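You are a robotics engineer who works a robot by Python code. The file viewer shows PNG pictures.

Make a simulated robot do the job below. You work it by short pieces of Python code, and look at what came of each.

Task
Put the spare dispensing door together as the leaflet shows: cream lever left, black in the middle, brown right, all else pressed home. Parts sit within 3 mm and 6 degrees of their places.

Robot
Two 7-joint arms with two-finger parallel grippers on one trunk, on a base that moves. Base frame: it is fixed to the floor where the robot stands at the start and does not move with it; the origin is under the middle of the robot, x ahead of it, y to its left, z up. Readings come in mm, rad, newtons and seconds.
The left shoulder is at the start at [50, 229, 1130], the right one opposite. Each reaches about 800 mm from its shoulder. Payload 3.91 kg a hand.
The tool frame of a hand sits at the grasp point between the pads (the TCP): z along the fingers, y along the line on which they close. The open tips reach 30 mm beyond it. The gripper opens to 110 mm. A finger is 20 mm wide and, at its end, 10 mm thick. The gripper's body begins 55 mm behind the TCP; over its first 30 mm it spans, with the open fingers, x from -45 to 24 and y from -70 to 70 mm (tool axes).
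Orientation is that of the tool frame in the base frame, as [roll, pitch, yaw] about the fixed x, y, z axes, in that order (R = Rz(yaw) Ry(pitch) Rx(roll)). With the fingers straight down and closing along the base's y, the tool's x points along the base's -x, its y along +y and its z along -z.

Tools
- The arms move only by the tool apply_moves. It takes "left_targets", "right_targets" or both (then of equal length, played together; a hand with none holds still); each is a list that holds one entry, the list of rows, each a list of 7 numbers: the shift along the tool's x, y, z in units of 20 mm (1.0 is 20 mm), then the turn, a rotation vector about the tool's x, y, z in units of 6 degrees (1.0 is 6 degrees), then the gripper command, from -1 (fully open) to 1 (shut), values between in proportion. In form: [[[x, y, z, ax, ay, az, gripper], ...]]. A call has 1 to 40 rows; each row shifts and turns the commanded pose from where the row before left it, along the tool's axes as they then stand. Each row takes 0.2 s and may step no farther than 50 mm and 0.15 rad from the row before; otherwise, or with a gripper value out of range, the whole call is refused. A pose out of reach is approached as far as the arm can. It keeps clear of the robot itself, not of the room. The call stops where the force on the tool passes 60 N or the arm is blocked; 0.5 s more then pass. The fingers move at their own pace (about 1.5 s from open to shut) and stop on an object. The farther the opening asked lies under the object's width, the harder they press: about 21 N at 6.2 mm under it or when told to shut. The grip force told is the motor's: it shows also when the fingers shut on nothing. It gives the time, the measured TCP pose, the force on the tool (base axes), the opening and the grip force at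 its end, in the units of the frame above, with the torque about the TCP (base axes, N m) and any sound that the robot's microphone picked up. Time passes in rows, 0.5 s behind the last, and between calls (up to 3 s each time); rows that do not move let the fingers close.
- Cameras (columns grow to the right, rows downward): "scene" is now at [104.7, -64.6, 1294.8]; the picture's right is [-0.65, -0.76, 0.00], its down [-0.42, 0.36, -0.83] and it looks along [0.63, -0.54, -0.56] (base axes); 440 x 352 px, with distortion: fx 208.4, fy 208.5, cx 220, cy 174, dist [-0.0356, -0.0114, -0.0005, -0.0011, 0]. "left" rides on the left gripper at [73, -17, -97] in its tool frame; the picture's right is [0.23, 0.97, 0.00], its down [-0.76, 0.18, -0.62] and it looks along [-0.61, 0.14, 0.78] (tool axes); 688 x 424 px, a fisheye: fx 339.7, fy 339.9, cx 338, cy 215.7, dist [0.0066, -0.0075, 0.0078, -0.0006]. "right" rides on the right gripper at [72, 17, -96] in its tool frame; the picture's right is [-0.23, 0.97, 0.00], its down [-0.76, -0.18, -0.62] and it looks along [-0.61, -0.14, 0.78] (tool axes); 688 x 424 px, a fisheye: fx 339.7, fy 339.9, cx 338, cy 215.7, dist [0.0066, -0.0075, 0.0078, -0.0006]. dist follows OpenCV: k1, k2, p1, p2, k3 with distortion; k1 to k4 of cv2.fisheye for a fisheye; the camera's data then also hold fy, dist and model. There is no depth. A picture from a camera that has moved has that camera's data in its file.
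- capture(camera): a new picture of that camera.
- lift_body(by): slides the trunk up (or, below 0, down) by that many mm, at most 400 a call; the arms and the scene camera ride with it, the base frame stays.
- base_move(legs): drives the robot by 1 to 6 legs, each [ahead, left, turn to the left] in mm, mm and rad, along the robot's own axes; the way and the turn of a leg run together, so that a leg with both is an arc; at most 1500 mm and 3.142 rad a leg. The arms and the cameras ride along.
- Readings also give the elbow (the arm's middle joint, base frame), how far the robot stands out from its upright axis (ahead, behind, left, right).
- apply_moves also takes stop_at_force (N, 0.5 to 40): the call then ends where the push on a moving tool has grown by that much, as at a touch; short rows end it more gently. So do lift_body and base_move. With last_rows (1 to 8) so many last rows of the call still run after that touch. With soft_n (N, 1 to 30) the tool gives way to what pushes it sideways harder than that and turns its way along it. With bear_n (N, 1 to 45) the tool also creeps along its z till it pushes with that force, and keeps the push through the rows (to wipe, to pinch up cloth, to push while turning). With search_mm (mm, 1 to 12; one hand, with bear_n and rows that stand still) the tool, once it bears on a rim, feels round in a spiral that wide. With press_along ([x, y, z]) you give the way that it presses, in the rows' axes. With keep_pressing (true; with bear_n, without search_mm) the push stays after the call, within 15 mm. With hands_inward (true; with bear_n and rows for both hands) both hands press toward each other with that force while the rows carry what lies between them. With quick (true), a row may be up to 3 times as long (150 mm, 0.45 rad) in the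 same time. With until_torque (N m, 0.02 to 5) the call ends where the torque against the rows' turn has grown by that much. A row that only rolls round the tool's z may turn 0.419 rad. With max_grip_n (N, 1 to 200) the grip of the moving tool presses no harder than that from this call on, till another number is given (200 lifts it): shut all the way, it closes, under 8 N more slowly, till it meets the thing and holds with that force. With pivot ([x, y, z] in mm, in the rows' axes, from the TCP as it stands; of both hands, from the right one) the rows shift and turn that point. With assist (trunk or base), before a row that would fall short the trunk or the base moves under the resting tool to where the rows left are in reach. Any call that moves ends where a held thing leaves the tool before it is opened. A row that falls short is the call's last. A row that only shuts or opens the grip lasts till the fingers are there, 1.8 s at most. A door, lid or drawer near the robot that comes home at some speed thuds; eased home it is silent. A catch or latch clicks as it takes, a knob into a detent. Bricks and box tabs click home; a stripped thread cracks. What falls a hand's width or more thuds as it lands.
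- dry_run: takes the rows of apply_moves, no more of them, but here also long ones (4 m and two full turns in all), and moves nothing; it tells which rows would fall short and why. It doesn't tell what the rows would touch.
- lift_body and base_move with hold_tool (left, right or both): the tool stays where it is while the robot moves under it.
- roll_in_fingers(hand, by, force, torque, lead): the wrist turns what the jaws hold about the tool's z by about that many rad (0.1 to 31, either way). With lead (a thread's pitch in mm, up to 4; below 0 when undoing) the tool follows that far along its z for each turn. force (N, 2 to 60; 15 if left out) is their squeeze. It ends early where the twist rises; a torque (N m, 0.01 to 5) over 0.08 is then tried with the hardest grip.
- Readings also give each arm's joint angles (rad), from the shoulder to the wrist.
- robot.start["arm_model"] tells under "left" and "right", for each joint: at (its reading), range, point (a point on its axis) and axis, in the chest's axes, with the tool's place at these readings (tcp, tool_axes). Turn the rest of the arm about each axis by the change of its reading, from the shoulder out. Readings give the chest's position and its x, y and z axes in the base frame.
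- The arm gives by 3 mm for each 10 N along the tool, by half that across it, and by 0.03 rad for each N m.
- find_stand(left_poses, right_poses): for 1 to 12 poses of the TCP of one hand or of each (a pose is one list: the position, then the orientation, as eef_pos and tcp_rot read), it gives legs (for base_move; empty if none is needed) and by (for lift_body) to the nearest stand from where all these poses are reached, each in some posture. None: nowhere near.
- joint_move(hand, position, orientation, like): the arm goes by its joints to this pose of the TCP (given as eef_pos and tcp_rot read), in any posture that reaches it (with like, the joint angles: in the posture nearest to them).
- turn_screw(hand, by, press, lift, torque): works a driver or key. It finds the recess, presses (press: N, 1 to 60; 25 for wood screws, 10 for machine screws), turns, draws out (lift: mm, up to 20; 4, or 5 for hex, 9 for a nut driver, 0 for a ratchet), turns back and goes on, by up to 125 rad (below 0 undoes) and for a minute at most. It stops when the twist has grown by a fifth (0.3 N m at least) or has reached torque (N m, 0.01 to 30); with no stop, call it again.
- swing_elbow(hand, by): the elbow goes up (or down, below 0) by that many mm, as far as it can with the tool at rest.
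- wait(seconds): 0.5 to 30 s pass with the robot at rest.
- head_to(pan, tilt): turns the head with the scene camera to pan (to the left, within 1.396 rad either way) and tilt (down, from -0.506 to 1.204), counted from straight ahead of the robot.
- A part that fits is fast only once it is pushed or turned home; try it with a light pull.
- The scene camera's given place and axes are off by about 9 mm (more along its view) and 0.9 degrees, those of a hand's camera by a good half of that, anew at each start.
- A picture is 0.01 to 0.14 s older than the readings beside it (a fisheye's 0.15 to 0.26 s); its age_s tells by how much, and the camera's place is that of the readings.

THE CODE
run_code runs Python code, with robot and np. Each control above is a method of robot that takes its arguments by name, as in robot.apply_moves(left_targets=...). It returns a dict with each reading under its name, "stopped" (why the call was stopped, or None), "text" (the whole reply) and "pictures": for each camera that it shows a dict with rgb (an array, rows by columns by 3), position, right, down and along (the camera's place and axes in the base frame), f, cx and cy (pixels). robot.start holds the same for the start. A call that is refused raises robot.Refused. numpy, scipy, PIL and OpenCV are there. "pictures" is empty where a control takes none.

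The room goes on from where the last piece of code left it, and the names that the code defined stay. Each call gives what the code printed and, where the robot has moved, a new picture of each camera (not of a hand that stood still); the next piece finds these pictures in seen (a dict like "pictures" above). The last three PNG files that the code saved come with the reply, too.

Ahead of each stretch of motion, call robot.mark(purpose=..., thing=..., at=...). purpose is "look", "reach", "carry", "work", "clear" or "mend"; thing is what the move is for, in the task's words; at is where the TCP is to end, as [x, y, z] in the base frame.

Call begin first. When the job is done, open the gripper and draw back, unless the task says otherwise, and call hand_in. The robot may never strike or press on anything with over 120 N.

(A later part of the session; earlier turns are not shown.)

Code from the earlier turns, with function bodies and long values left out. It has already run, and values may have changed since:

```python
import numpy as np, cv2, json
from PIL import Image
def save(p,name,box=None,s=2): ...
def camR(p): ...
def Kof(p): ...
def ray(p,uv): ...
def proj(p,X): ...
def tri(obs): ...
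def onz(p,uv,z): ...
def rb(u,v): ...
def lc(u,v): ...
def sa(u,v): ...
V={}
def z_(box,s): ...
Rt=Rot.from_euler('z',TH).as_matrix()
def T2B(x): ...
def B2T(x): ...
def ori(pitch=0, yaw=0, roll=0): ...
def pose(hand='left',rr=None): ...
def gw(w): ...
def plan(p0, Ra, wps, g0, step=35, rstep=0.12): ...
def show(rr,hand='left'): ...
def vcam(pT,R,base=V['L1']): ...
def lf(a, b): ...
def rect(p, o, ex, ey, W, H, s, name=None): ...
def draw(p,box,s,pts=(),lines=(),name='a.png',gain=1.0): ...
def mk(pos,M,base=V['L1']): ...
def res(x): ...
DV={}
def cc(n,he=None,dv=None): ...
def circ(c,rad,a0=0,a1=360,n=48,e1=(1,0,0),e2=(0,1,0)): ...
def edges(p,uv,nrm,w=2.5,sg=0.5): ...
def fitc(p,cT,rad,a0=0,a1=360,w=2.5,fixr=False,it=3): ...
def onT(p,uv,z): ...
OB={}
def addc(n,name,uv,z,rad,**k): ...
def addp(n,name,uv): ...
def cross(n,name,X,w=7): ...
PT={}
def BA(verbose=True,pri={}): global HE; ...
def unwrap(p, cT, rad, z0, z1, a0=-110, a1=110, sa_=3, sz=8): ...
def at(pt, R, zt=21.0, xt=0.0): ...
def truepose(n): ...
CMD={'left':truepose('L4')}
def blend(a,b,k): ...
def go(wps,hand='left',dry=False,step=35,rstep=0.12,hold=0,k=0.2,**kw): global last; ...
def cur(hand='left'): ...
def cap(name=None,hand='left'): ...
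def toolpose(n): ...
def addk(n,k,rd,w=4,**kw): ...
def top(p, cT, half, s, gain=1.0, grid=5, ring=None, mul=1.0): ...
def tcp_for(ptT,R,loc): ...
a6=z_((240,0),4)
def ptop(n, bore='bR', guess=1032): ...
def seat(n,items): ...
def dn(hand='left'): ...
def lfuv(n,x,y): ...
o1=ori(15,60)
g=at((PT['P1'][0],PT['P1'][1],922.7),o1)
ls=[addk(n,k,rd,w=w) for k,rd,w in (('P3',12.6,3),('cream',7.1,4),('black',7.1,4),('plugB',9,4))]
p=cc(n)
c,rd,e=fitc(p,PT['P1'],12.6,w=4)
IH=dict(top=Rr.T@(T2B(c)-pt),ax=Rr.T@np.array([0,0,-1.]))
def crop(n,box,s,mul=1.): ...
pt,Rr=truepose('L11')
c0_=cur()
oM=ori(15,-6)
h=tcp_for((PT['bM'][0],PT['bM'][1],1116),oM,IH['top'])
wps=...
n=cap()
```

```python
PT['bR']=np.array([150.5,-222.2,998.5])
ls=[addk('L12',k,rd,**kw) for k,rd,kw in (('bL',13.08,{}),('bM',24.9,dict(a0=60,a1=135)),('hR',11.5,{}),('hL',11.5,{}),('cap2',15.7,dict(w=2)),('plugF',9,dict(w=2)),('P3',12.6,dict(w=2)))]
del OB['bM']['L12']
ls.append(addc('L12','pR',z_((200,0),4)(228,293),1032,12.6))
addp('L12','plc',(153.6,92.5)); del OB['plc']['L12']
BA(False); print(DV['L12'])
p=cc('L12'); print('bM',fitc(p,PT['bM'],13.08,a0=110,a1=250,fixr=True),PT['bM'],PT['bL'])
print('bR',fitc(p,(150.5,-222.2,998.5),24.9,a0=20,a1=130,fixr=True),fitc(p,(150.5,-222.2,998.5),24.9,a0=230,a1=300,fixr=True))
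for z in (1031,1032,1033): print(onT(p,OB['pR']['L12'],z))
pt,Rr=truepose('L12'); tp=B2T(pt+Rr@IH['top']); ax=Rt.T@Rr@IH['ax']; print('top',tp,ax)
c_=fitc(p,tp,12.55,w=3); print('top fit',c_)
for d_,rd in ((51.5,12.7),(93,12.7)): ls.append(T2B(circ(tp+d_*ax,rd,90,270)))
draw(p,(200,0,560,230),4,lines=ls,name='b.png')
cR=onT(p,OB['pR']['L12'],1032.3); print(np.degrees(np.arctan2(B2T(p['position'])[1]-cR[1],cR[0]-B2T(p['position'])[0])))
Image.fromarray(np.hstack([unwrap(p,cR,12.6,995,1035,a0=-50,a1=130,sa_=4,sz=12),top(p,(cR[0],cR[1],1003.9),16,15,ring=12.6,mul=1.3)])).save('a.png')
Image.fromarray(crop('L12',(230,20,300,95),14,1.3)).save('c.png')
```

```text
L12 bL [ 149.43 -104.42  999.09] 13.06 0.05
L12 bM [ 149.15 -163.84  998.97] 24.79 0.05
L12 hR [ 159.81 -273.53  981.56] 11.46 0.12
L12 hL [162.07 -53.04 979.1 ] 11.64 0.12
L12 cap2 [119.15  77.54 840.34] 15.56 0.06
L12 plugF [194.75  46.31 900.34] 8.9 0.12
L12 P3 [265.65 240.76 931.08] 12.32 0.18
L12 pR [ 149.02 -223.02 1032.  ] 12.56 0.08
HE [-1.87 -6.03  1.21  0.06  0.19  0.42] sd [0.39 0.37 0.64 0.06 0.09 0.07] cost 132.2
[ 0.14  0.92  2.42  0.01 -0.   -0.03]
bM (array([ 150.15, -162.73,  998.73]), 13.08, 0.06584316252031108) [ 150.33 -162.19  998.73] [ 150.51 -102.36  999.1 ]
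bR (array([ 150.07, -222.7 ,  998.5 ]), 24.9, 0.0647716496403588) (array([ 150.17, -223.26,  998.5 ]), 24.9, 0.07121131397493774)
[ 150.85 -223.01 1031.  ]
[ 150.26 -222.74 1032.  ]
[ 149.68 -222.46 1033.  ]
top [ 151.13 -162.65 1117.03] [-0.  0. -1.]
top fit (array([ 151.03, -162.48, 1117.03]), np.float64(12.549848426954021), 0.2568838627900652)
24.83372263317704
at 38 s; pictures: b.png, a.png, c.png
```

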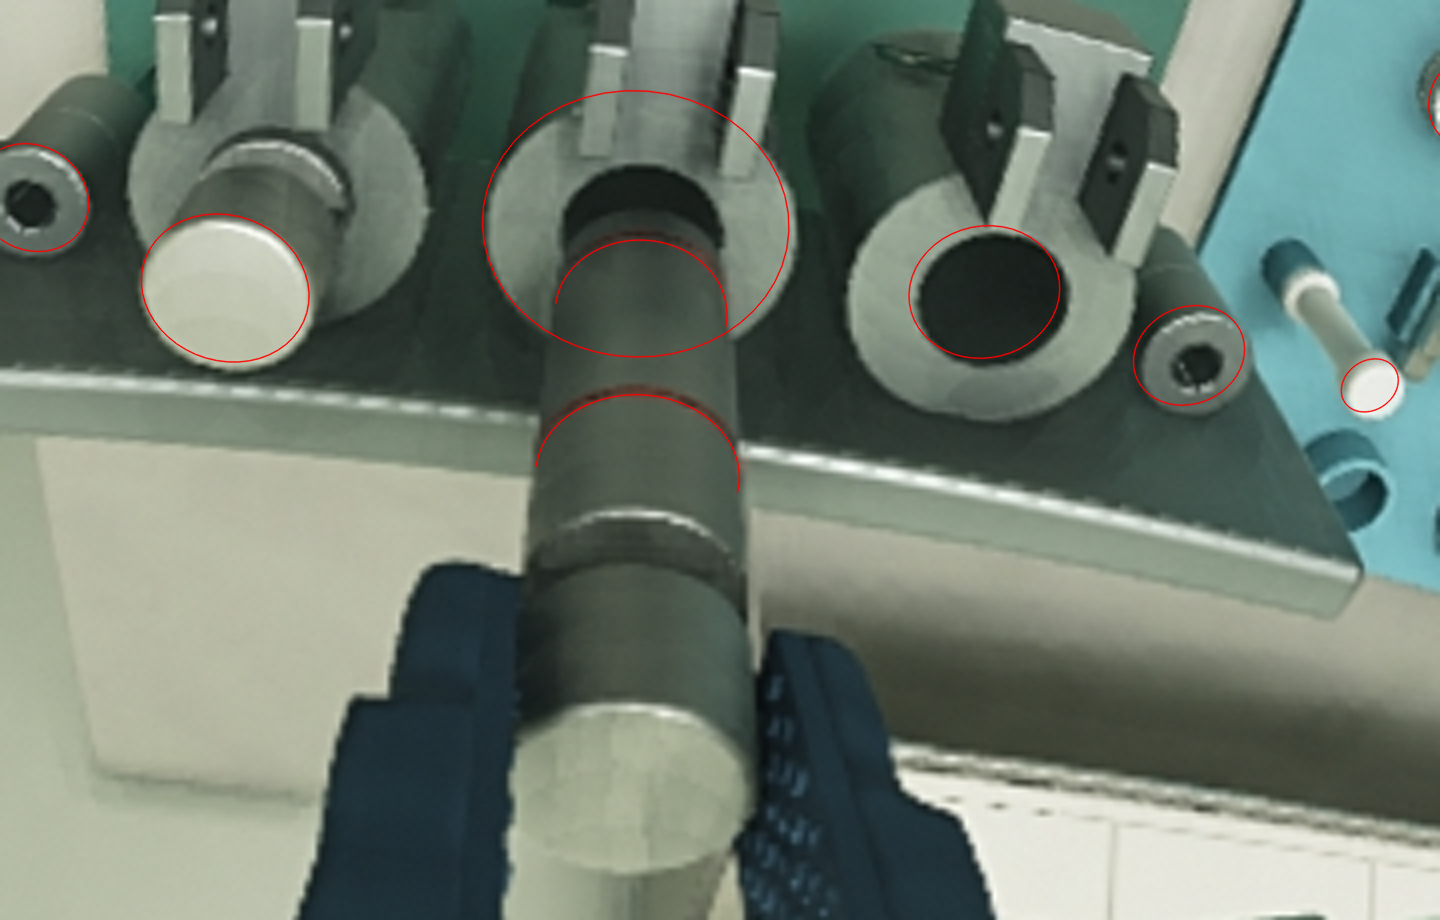

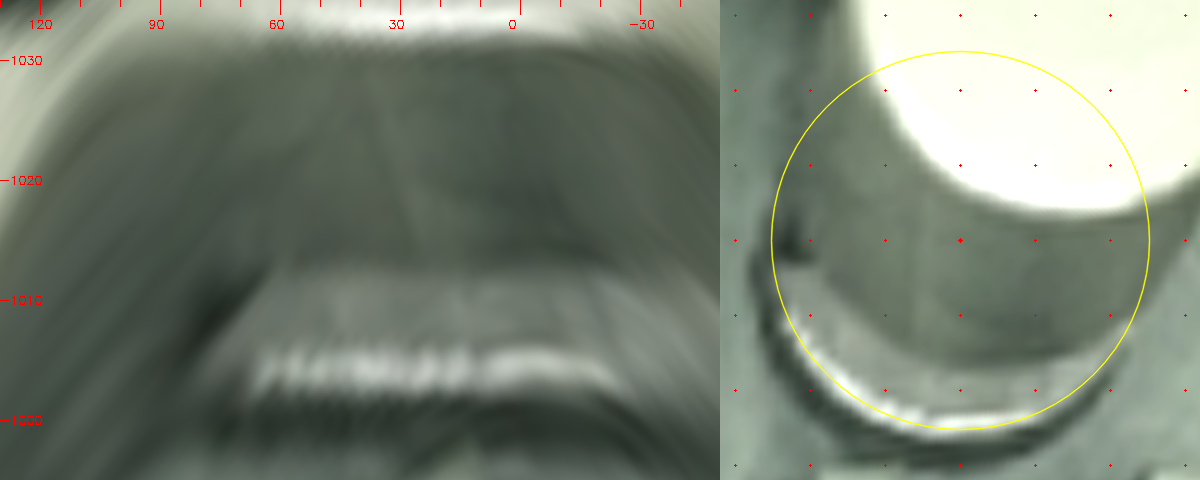

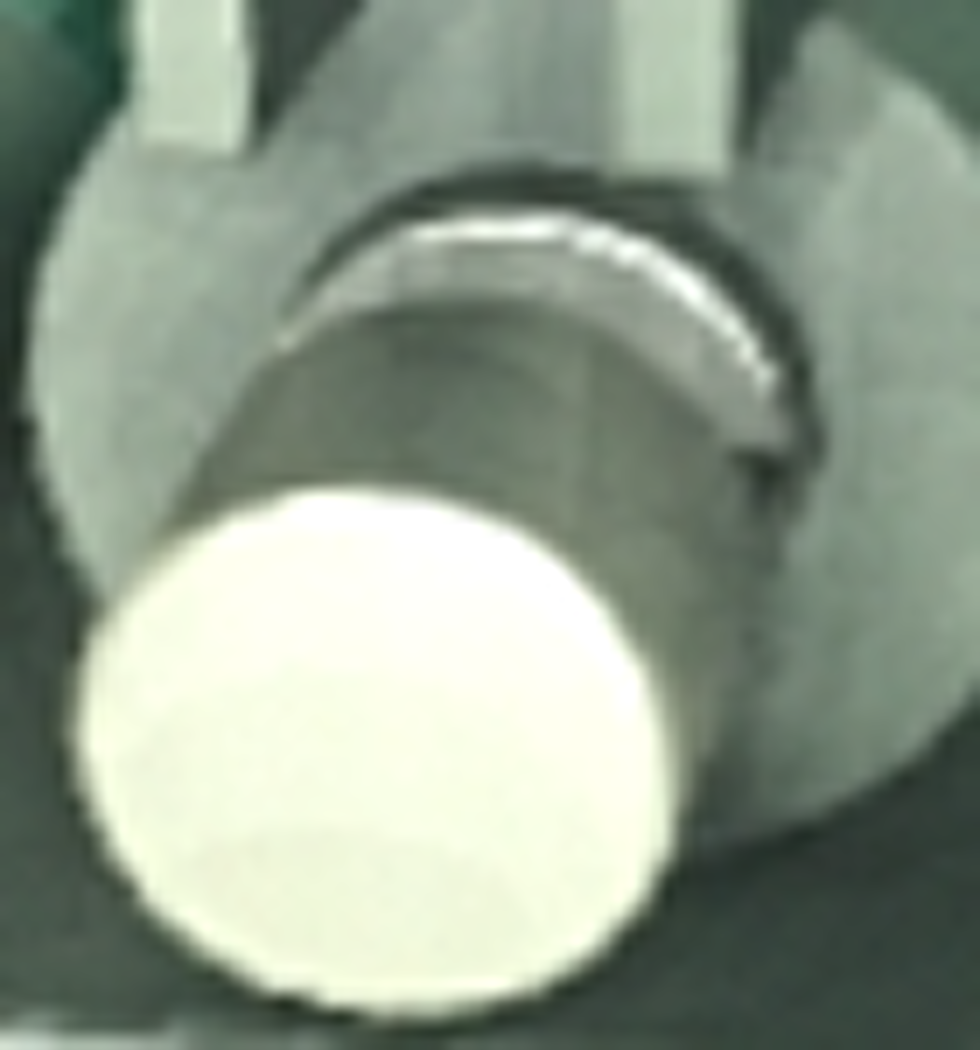

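```python
CMD['left']=truepose('L12')
oM=ori(15,-2.5); t0=np.array([150.3,-162.6,0])
loc=IH['top']
robot.mark(purpose="work",thing="press second piston into the middle barrel",at=T2B(tcp_for(t0+[0,0,1032],oM,loc)).round().tolist())
rr=go([(tcp_for(t0+[0,0,1108],oM,loc),oM,None,5),(tcp_for(t0+[0,0,1036],oM,loc),oM,None,5),(tcp_for(t0+[0,0,1022],oM,loc),oM,None,2)],stop_at_force=16,k=0)
n=cap(); Image.fromarray(crop(n,(150,0,560,260),3.6,1.2)).save('a.png')
```

```text
t 43.5 stop: stopped in row 24 (left hand): the force on the tool changed by as much as was asked; the commanded pose now lies on the row's line, as far along as the tool got | T [ 142.94 -163.86 1043.3 ] z [0.268, -0.01, -0.963] y [0.045, 0.999, 0.002] | F(T) [ 0.31 -0.04 -2.9 ] M [0.   0.   0.03] w 25.6 gf 21.2
   > left joints allow a turn about the tool's z of: [1.047, -5.236]
   > stopped in row 24 (left hand): the force on the tool changed by as much as was asked; the commanded pose now lies on the row's line, as far along as the tool got
   err [-0.9  -0.96  9.28] [ 0.12 -0.59 -0.07] q [1.965, 0.23, -1.759, 1.557, -1.445, 1.401, -1.892] 24 rows
L13 tool [ 143.24 -163.46 1043.66] cmd [ 142.94 -163.86 1043.3 ]
at 44 s; pictures: scene, left, a.png
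```

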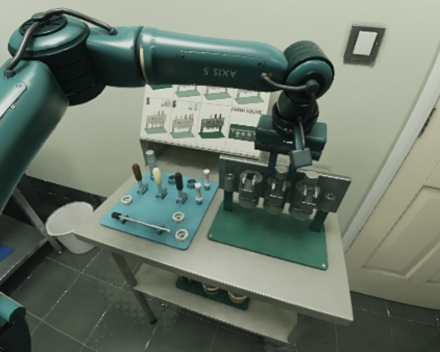

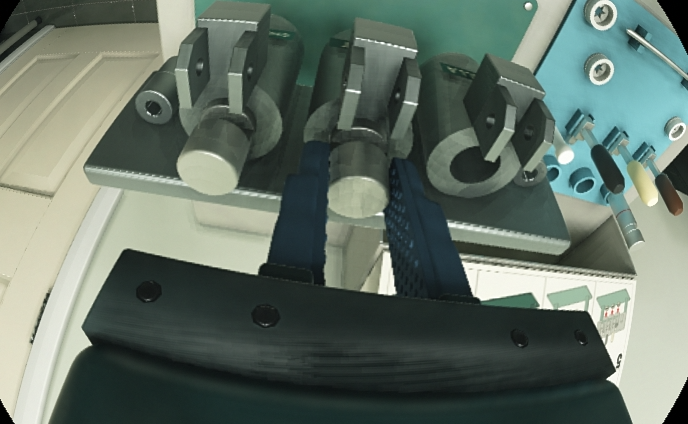

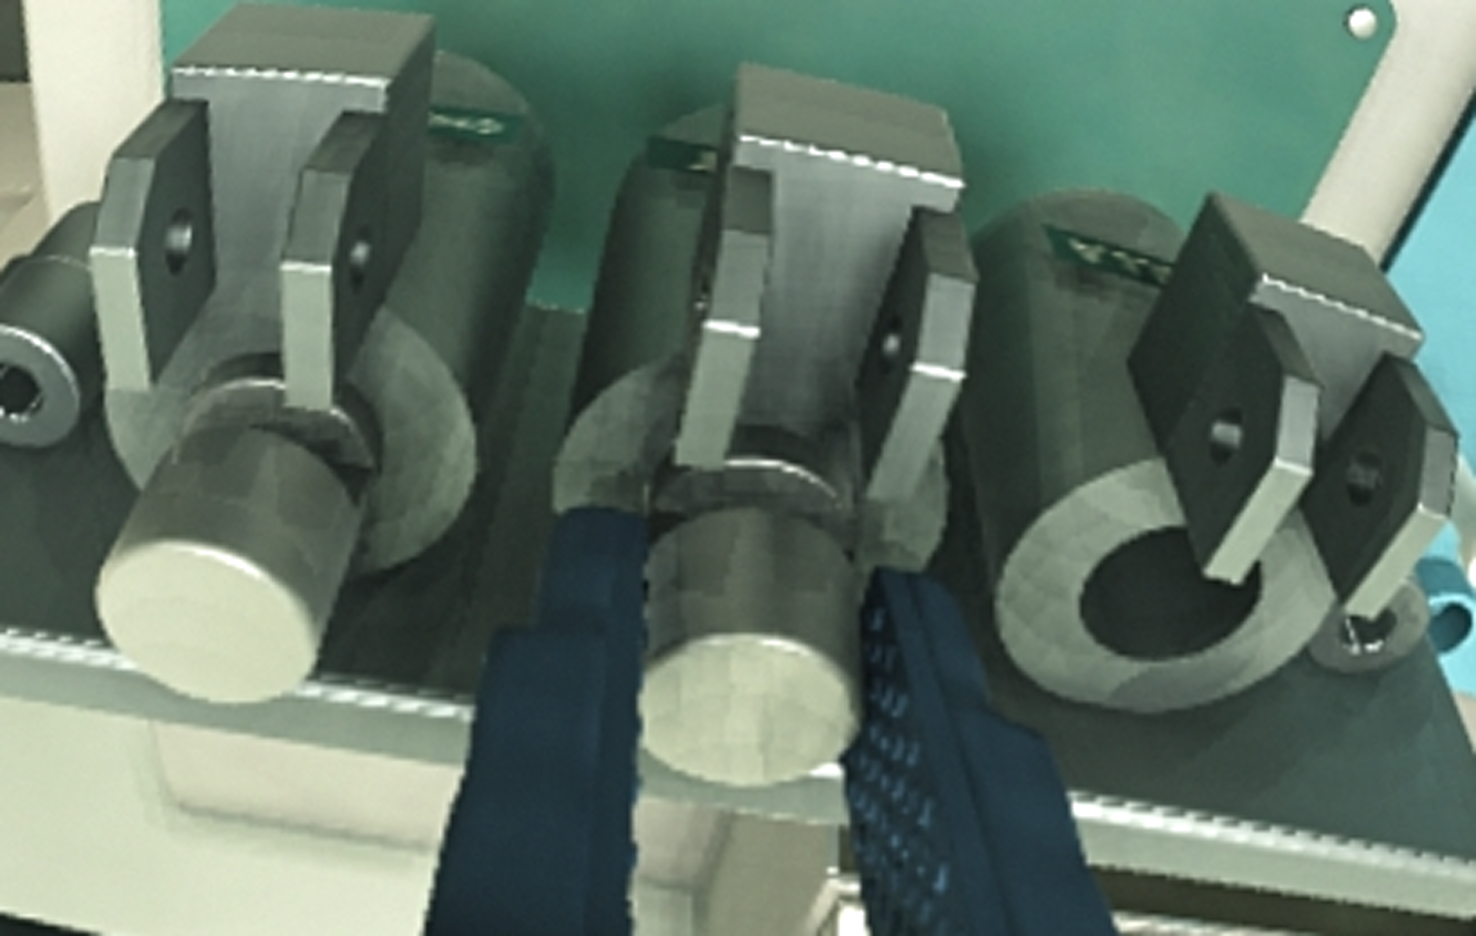

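```python
a13=z_((150,0),3.6); a12=z_((200,0),4)
PT['pR']=np.array([150.2,-222.7,1032.])
for k,rd,kw in (('bL',13.08,dict(a0=-110,a1=60)),('hR',11.5,{}),('cap1',15.7,dict(w=2)),('cap2',15.7,dict(w=2)),('pR',12.6,{})): addk('L13',k,rd,**kw)
addp('L13','scrFL',a13(1361,21)); addp('L13','L_holeRo',a13(1228,435)); addp('L12','L_holeRo',a12(994,127)); addp('L13','M_holeLi',a13(890,343))
addp('L13','L_holeLi',a13(1364,478)); addp('L12','L_holeLi',a12(1117,162)); addp('L6','L_holeLi',a6(1178,351))
addp('L13','R_holeRi',a13(180,243)); addp('L12','R_holeRi',a12(210,25))
BA(False)
for k in ('bM','bL','pR','L_holeRo','L_holeLi','M_holeRo','M_holeLi','R_holeRi'): print(k,PT[k],{v:(proj(cc(v),T2B(PT[k]))-OB[k][v]).round(1).tolist() for v in OB[k]})
print(DV['L13'],ptop('L13','bM'))
for pit,y1,y2 in ((-10,118,180),(-15,123,185),(-15,118,180)):
    o=ori(pit,y1); g=at((268,244.8,922.7),o); o2=ori(pit,y2); h=at((150.5,-102.4,1105),o2)
    d=go([(cur()+[0,0,45],None),((190,60,1085),ori(0,60)),(g+[0,0,40],o),(g,o),(g+[0,0,140],o),(h+[0,0,30],o2),(h+[0,0,-85],o2)],dry=True,step=100,rstep=.3)
```

```text
L13 bL [ 148.89 -103.54  999.1 ] 13.3 0.07
L13 hR [ 158.84 -274.28  980.66] 11.69 0.14
L13 cap1 [ 66.73  44.26 840.05] 15.57 0.07
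L13 cap2 [119.35  79.29 840.28] 15.64 0.08
L13 pR [ 148.17 -223.5  1032.  ] 12.88 0.12
HE [-1.82 -5.98  1.11  0.05  0.2   0.42] sd [0.39 0.37 0.64 0.06 0.09 0.07] cost 152.8
bM [ 150.26 -162.11  998.41] {'L1': [0.2, -0.1], 'L6': [0.1, -0.1], 'L7': [-0.2, -0.2], 'L8': [-0.0, 0.1], 'L9': [0.0, 0.1]}
bL [ 150.45 -102.2   998.82] {'L1': [0.1, -0.2], 'L6': [0.0, -0.2], 'L7': [-0.2, 0.0], 'L8': [-0.2, 0.1], 'L9': [0.1, 0.2], 'L12': [0.2, -0.0], 'L13': [-0.0, -0.1]}
pR [ 149.99 -222.8  1032.09] {'L12': [-0.3, -0.1], 'L13': [0.2, 0.1]}
L_holeRo [ 116.1  -114.52 1009.09] {'L6': [0.4, -0.2], 'L7': [-0.0, 0.2], 'L13': [-0.3, -0.3], 'L12': [0.2, 0.4]}
L_holeLi [ 116.38  -94.33 1008.94] {'L13': [0.0, -0.1], 'L12': [-0.0, -0.2], 'L6': [-0.0, 0.4]}
M_holeRo [ 116.01 -174.64 1009.44] {'L6': [0.3, -0.1], 'L7': [-0.2, 0.1]}
M_holeLi [ 115.43 -155.04 1009.31] {'L6': [0.2, -1.1], 'L7': [-0.2, 0.0], 'L13': [0.1, 0.2]}
R_holeRi [ 115.7  -230.07 1009.12] {'L13': [-0.0, -0.0], 'L12': [0.1, 0.0]}
[1.34 0.47 0.46 0.03 0.04 0.18] (np.float64(1032.8000000000025), np.float64(1.0828928622222864), np.float64(12.860561777469675))
18 rows; every row is in reach
18 rows; every row is in reach
18 rows; every row is in reach
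at 44 s; pictures: scene
```

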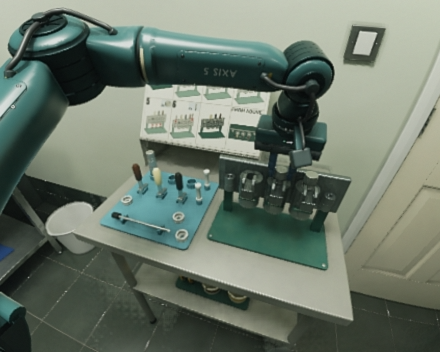

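```python
CMD['left']=blend(CMD['left'],truepose('L13'),.7)
c0_=cur(); o3=ori(-12,118); g=at((PT['P3'][0],PT['P3'][1],922.7),o3)
robot.mark(purpose="clear",thing="second piston",at=T2B(c0_+[0,0,40]).round().tolist())
rr=go([(c0_,None,gw(38)),(c0_+[-2,0,42],None,gw(50),21)],k=.3)
robot.mark(purpose="reach",thing="third piston",at=T2B(g).round().tolist())
rr=go([((165,-40,1092),ori(8,35),gw(50),42),((215,120,1075),ori(-4,85),None,42),(g+[-8,-10,62],o3,None,35),(g+[0,0,32],o3,None,16)],hold=1,rstep=.14)
n=cap(); ls=[addk(n,k,12.6,w=6) for k in ('P3',)]; draw(cc(n),(160,0,560,260),3.5,lines=ls);
```

```text
t 44.9 stop: None | T [ 141.13 -162.26 1087.1 ] z [0.259, -0.013, -0.966] y [0.044, 0.999, -0.002] | F(T) [-0.09  0.49  0.2 ] M [ 0.03 -0.04 -0.01] w 49.6 gf 0.1
   > left joints allow a turn about the tool's z of: [1.047, -5.411]
   err [-0.88  0.83  1.23] [-0.22  0.53 -0.09] q [2.018, 0.229, -1.703, 1.506, -1.381, 1.478, -1.939] 4 rows
t 49.4 stop: None | T [265.94 249.44 974.8 ] z [0.092, -0.188, -0.978] y [-0.886, -0.464, 0.006] | F(T) [-0.3   0.55 -0.4 ] M [ 0.02 -0.02 -0.01] w 49.6 gf 0.2
   > left joints allow a turn about the tool's z of: [1.745, -4.189]
   err [ 0.33  0.68 -0.44] [-0.25  0.28 -0.36] q [1.721, 0.668, -1.857, 0.632, -1.152, 1.473, -1.168] 21 rows
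L14 tool [265.94 248.88 975.12] cmd [265.68 248.9  975.15]
L14 P3 [266.92 243.71 931.15] 11.93 0.08
at 49 s; pictures: scene, left, a.png
```

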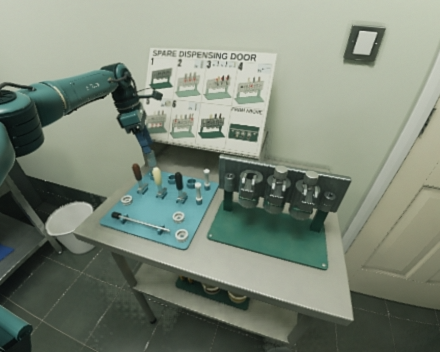

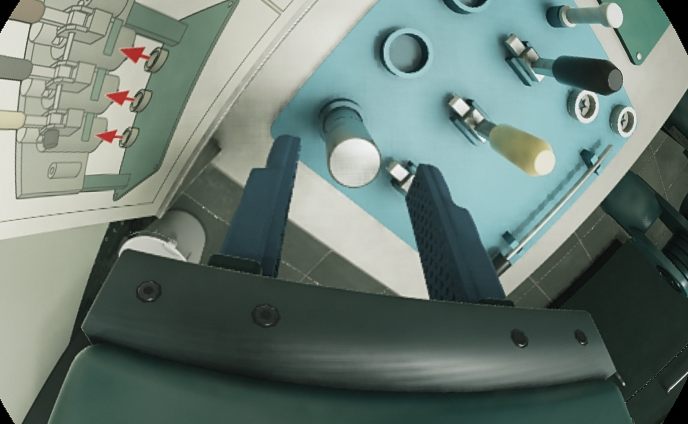

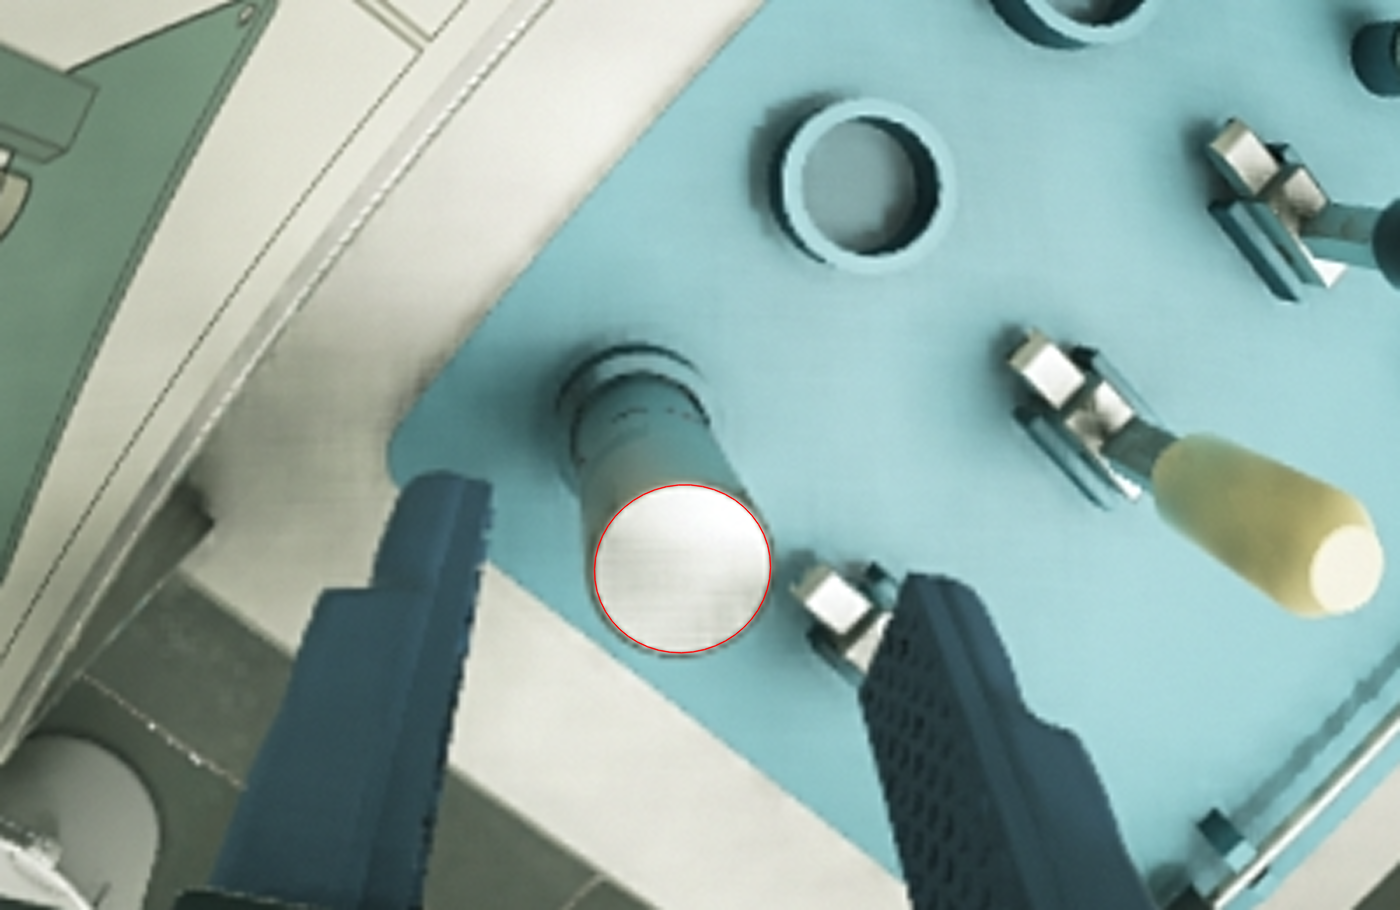

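```python
for k,rd,w in (('cream',7.1,4),('black',7.1,4),('cap1',15.6,2.5),('cap2',15.6,2.5),('plugF',9,3)): addk('L14',k,rd,w=w)
BA(False)
for k in ('P3','cream','black','brown','cap1','cap2','plugF'): print(k,PT[k],{v:(proj(cc(v),T2B(PT[k]))-OB[k][v]).round(1).tolist() for v in OB[k]})
print(DV['L14'],B2T(truepose('L14')[0]))
rect(cc('L14'),np.array((335.5,318,949))+np.array([.475,0,.88])*95,(0,-1,0),-np.array([.475,0,.88]),105,90,13,'b.png')
CMD['left']=truepose('L14')
g=at((PT['P3'][0],PT['P3'][1],922.7),o3)
robot.mark(purpose="reach",thing="third piston",at=T2B(g).round().tolist())
rr=go([(g,o3,gw(42),12),(g,o3,1.0)])
n=cap(); ls=[addk(n,k,rd,w=w) for k,rd,w in (('cream',7.1,4),('black',7.1,4),('cap1',15.6,2.5),('plugF',9,3))]
BA(False); print(DV[n])
p=cc(n); c,rd,e=fitc(p,PT['P3'],12.3,w=4); print(c,rd,e); ls.append(T2B(circ(c,rd)))
pt,Rr=truepose(n); IH=dict(top=Rr.T@(T2B(c)-pt),ax=Rr.T@np.array([0,0,-1.])); print(IH)
draw(p,(270,0,688,300),3.5,lines=ls,name='a.png');
```

```text
L14 cream [188.39 173.81 932.34] 7.37 0.1
L14 black [187.45 103.   932.11] 6.95 0.14
L14 cap1 [ 67.11  44.82 840.04] 15.6 0.12
L14 cap2 [119.94  80.03 840.23] 15.68 0.08
L14 plugF [196.15  49.01 900.24] 8.88 0.08
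HE [-1.74 -6.25  1.17  0.06  0.14  0.41] sd [0.32 0.32 0.58 0.06 0.07 0.06] cost 156.2
P3 [267.46 244.19 931.65] {'L3': [0.1, 0.2], 'L1': [-0.4, 0.1], 'L4': [0.1, -0.1], 'L5': [-0.1, 0.1], 'L10': [0.4, -0.0], 'L12': [-0.2, -0.1], 'L14': [-0.0, -0.0]}
cream [188.81 174.45 932.55] {'L3': [-0.2, 0.0], 'L1': [-0.2, -0.3], 'L0': [0.0, -0.0], 'L5': [0.0, 0.0], 'L6': [0.5, -0.0], 'L10': [-0.1, -0.1], 'L11': [-0.1, 0.0], 'L14': [0.1, 0.1]}
black [188.27 103.93 932.37] {'L3': [0.1, -0.2], 'L1': [0.1, 0.5], 'L0': [-0.4, 0.2], 'L6': [0.4, 0.4], 'L10': [-0.0, -0.0], 'L11': [0.1, -0.1], 'L14': [-0.2, -0.1]}
brown [189.04 244.39 933.08] {'L3': [-0.2, -0.1], 'L1': [0.6, 0.1], 'L0': [0.0, 0.1], 'L4': [0.0, 0.1], 'L5': [-0.0, -0.1]}
cap1 [ 67.25  45.48 839.89] {'L1': [-0.1, 0.0], 'L0': [-0.1, -0.1], 'L6': [-0.1, 0.1], 'L7': [-0.1, 0.2], 'L8': [0.0, -0.2], 'L9': [-0.2, -0.0], 'L13': [0.2, 0.0], 'L14': [-0.0, 0.0]}
cap2 [119.97  80.58 840.  ] {'L1': [-0.0, -0.1], 'L0': [0.1, -0.0], 'L6': [0.0, 0.1], 'L7': [-0.0, 0.1], 'L8': [-0.0, -0.1], 'L9': [-0.2, 0.0], 'L12': [0.1, 0.1], 'L13': [0.0, -0.1], 'L14': [0.1, 0.1]}
plugF [196.33  49.45 899.96] {'L1': [0.0, -0.1], 'L0': [0.2, -0.0], 'L6': [-0.2, 0.1], 'L12': [0.0, 0.1], 'L14': [0.1, 0.0]}
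[ 0.25  0.33  0.    0.01  0.02 -0.01] [266.13 249.25 975.12]
t 51.0 stop: None | T [265.44 246.61 941.8 ] z [0.093, -0.185, -0.978] y [-0.882, -0.472, 0.005] | F(T) [-0.11 -0.53  0.  ] M [-0.08  0.01  0.  ] w 25.6 gf 21.2
   > left joints allow a turn about the tool's z of: [1.745, -4.189]
   err [ 0.03 -1.44 -1.44] [-0.13  0.29  0.17] q [1.663, 0.688, -1.854, 0.67, -1.157, 1.407, -1.152] 4 rows
L15 tool [265.34 247.21 942.42] cmd [265.42 247.76 942.95]
L15 cream [187.54 172.12 932.55] 7.52 0.08
L15 black [186.35 100.34 932.37] 6.95 0.15
L15 cap1 [ 65.41  42.72 839.89] 15.68 0.1
L15 plugF [195.29  46.16 899.96] 9.04 0.11
HE [-1.86 -6.39  1.16  0.07  0.14  0.42] sd [0.31 0.31 0.56 0.05 0.07 0.06] cost 164.6
[ 0.25  1.3  -1.07  0.02 -0.02  0.02]
[267.35 244.1  931.82] 12.287493375034346 0.08069602275787865
{'top': array([ 2.76,  0.3 , 10.34]), 'ax': array([-0.21, -0.  ,  0.98])}
at 51 s; pictures: scene, left, b.png, a.png
```

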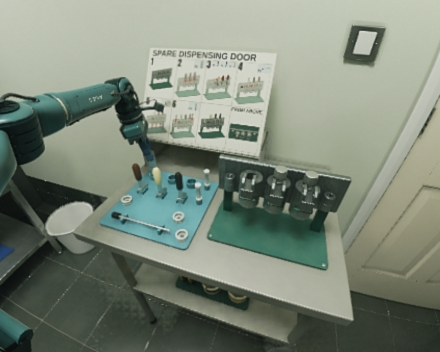

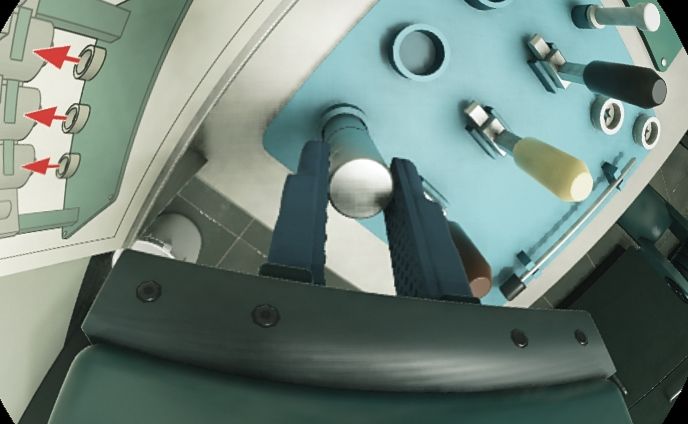

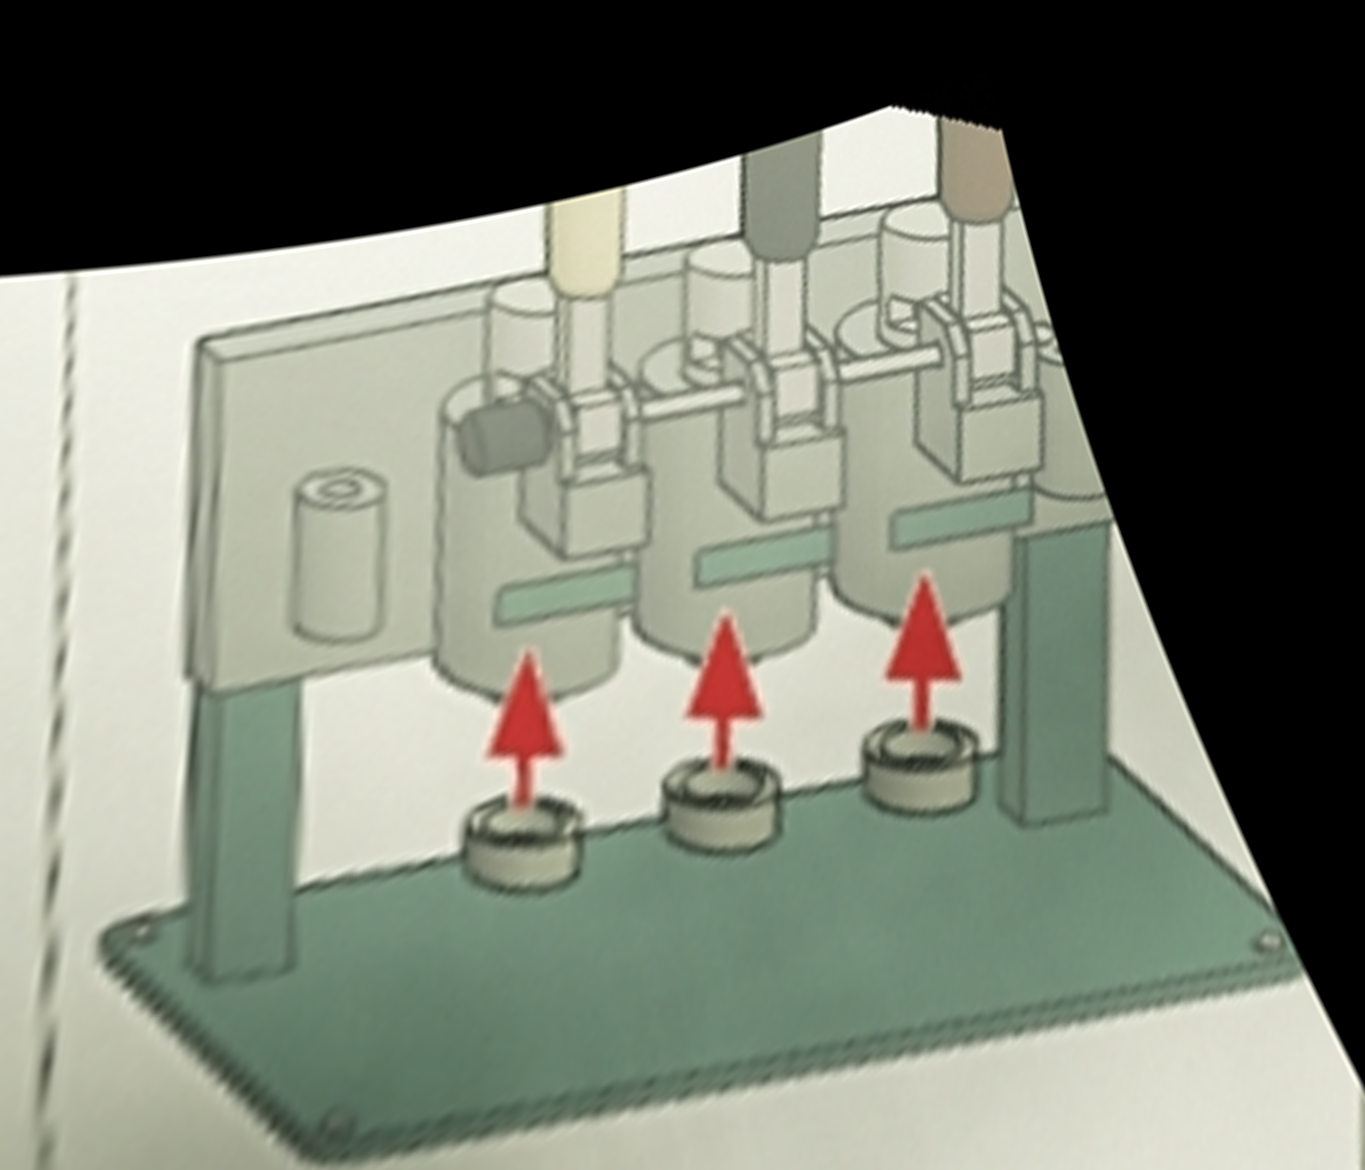

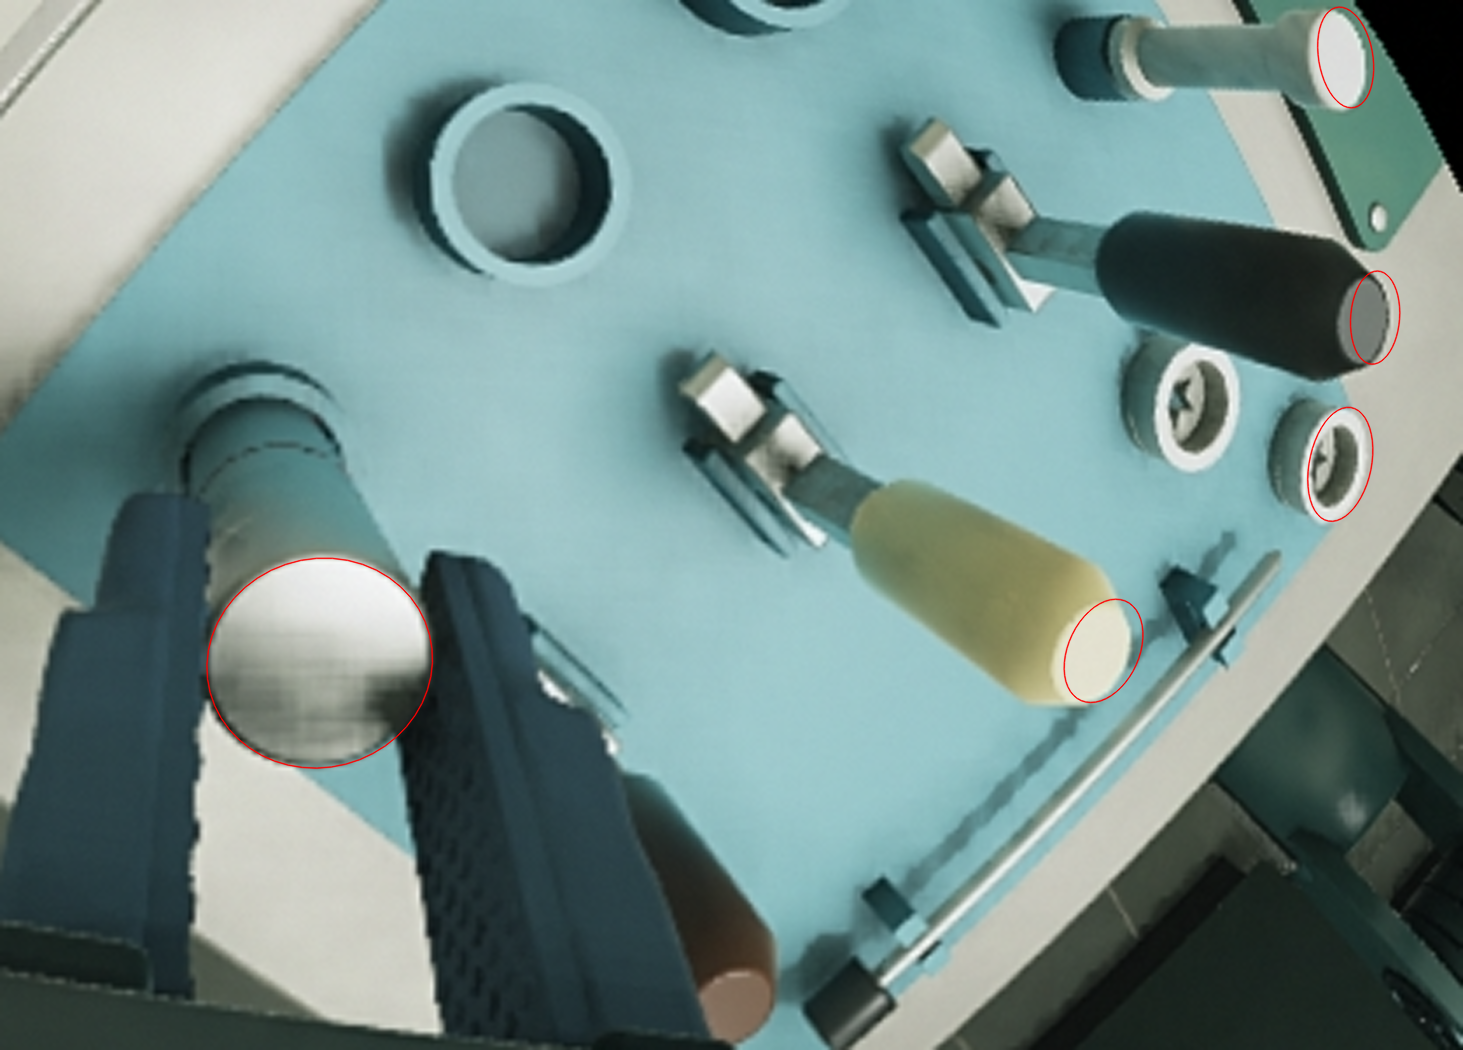

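```python
CMD['left']=blend(CMD['left'],truepose('L15'),.6)
c0_=cur(); oL=ori(-12,179.7); h=tcp_for((PT['bL'][0],PT['bL'][1],1117),oL,IH['top'])
wps=[(c0_+[0,0,24],o3,None,12),(c0_+[-8,-3,125],ori(-12,122),None,35),((195,130,1135),ori(-12,148),None,40),((150,0,1160),ori(-12,170),None,40),(h+[0,5,28],oL,None,35),(h,oL,None,15)]
robot.mark(purpose="carry",thing="third piston to the left barrel",at=T2B(h).round().tolist())
rr=go(wps,hold=1)
n=cap(); save(V[n],'a.png',(230,0,688,300),3.3)
```

```text
t 55.1 stop: None | T [ 148.32 -106.26 1127.5 ] z [0.207, 0.001, -0.978] y [-0.009, -1.0, -0.003] | F(T) [-0.69  0.99 -3.7 ] M [-0.01  0.05  0.  ] w 25.6 gf 21.0
   > left joints allow a turn about the tool's z of: [4.014, -2.269]
   err [ 2.39 -3.99  0.96] [ 0.15  0.08 -0.24] q [2.248, 0.309, -1.927, 1.48, -1.105, 1.428, 1.037] 19 rows
L16 tool [ 147.18 -104.62 1127.26] cmd [ 146.41 -103.07 1126.73]
at 55 s; pictures: scene, left, a.png
```

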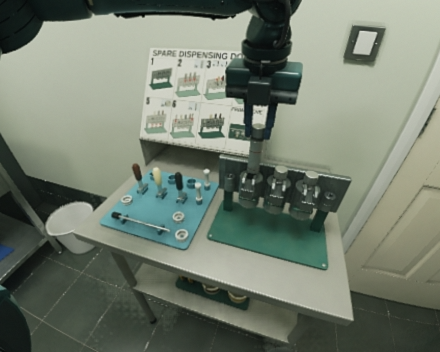

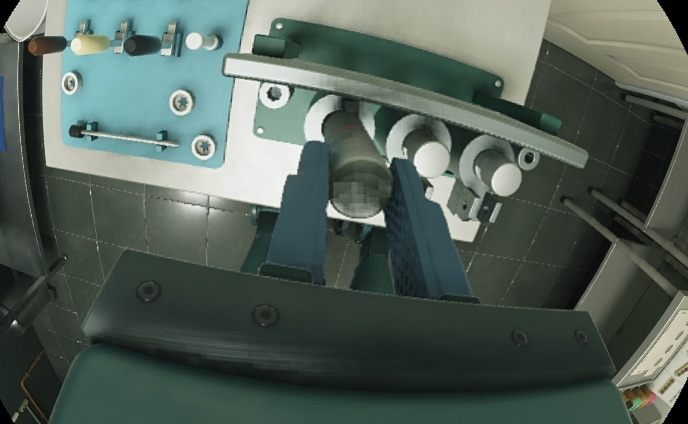

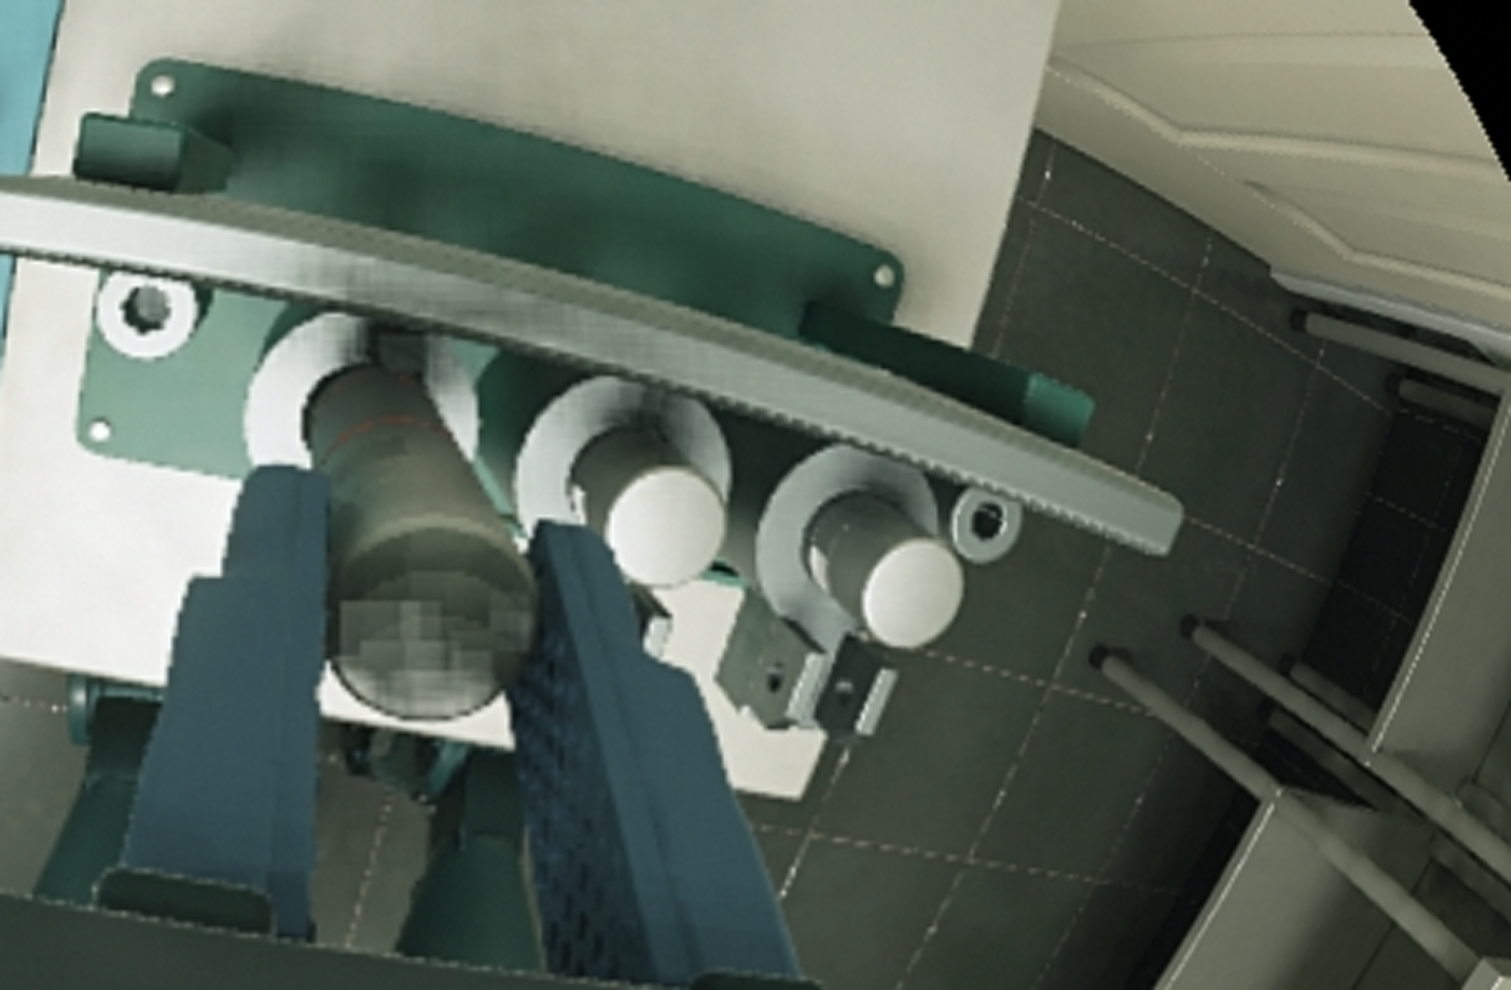

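```python
a16=z_((230,0),3.3)
PT['pM']=np.array([150.3,-162.3,1032.1])
ls=[addk('L16',k,rd,**kw) for k,rd,kw in (('pR',12.5,dict(w=5)),('pM',12.5,dict(w=5)),('hL',11.5,dict(a0=50,a1=310,w=5)),('hR',11.5,dict(a0=60,a1=300,w=4)),('cap1',15.7,dict(w=3)),('cap2',15.7,dict(w=3)),('cap3',15.7,dict(w=3)),('plugF',9,dict(w=3)))]
addp('L16','scrFL',a16(99,430)); addp('L16','scrBL',a16(162,85))
BA(False); print(DV['L16'])
for k in ('pR','hL','hR','cap1','cap2','cap3','plugF','scrFL','scrBL','bL','bM'): print(k,PT[k],{v:(proj(cc(v),T2B(PT[k]))-OB[k][v]).round(1).tolist() for v in OB[k] if v=='L16'})
p=cc('L16')
print('bL ring',fitc(p,PT['bL'],24.9,a0=30,a1=110,fixr=True),fitc(p,PT['bL'],24.9,a0=260,a1=330,fixr=True),'bore',fitc(p,PT['bL'],13.08,a0=20,a1=110,fixr=True))
print('pM',onT(p,OB['pM']['L16'],1032.1))
pt,Rr=truepose('L16'); tp=B2T(pt+Rr@IH['top']); ax=Rt.T@Rr@IH['ax']; print('top',tp,ax,fitc(p,tp,12.3,w=3))
ls=[T2B(circ(PT['bL'],13.08)),T2B(circ(PT['bL'],24.9))]+[T2B(circ(tp+d_*ax,rd,-90,90)) for d_,rd in ((51.5,12.7),(92,12.7))]+[T2B(circ(tp,12.5))]
draw(p,(280,70,470,230),7,lines=ls,name='b.png',gain=1.3)
ims=[]
for k in ('pM','pR'):
    c_=onT(p,OB[k]['L16'],1032.1); ims.append(top(p,(c_[0],c_[1],1003.7),16,15,ring=12.6,mul=1.2))
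Image.fromarray(np.hstack(ims)).save('a.png')
```

```text
L16 pR [ 148.8  -223.28 1032.15] 12.6 0.1
L16 pM [ 149.25 -162.49 1032.1 ] 12.19 0.13
L16 hL [163.56 -50.71 979.61] 11.35 0.12
L16 hR [ 161.96 -274.45  979.85] 11.91 0.11
L16 cap1 [ 66.81  45.34 840.05] 15.68 0.13
L16 cap2 [119.31  80.08 840.21] 15.7 0.15
L16 cap3 [136.12 258.47 841.09] 13.11 0.37
L16 plugF [195.81  49.03 900.12] 8.77 0.12
HE [-1.85 -6.33  1.01  0.07  0.17  0.44] sd [0.26 0.25 0.51 0.04 0.05 0.06] cost 176.6
[ 0.12 -0.    0.07  0.   -0.02  0.04]
pR [ 149.34 -222.77 1032.98] {'L16': [0.0, -0.1]}
hL [163.6  -50.5  978.62] {'L16': [-0.1, 0.1]}
hR [ 162.07 -274.92  979.42] {'L16': [-0.0, 0.2]}
cap1 [ 67.21  45.32 840.15] {'L16': [0.0, -0.0]}
cap2 [119.91  80.27 840.32] {'L16': [-0.1, -0.2]}
cap3 [135.46 260.55 839.14] {'L16': [-0.1, 0.5]}
plugF [196.27  49.11 900.23] {'L16': [0.0, -0.1]}
scrFL [ 96.17 -22.21 825.47] {'L16': [0.2, -0.1]}
scrBL [225.78 -23.21 825.98] {'L16': [-0.0, -0.1]}
bL [ 150.69 -102.52  998.87] {}
bM [ 150.52 -162.44  998.41] {}
bL ring (array([ 150.38, -102.27,  998.87]), 24.9, 0.10850322803504042) (array([ 149.83, -102.95,  998.87]), 24.9, 0.07917909433397793) bore (array([ 150.41, -102.54,  998.87]), 13.08, 0.06305828346559857)
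pM [ 149.47 -162.57 1032.1 ]
top [ 152.15 -104.92 1117.8 ] [-0.  0. -1.] (array([ 152.04, -104.54, 1117.8 ]), np.float64(12.153542927280794), 0.12165430521827592)
at 55 s; pictures: b.png, a.png
```

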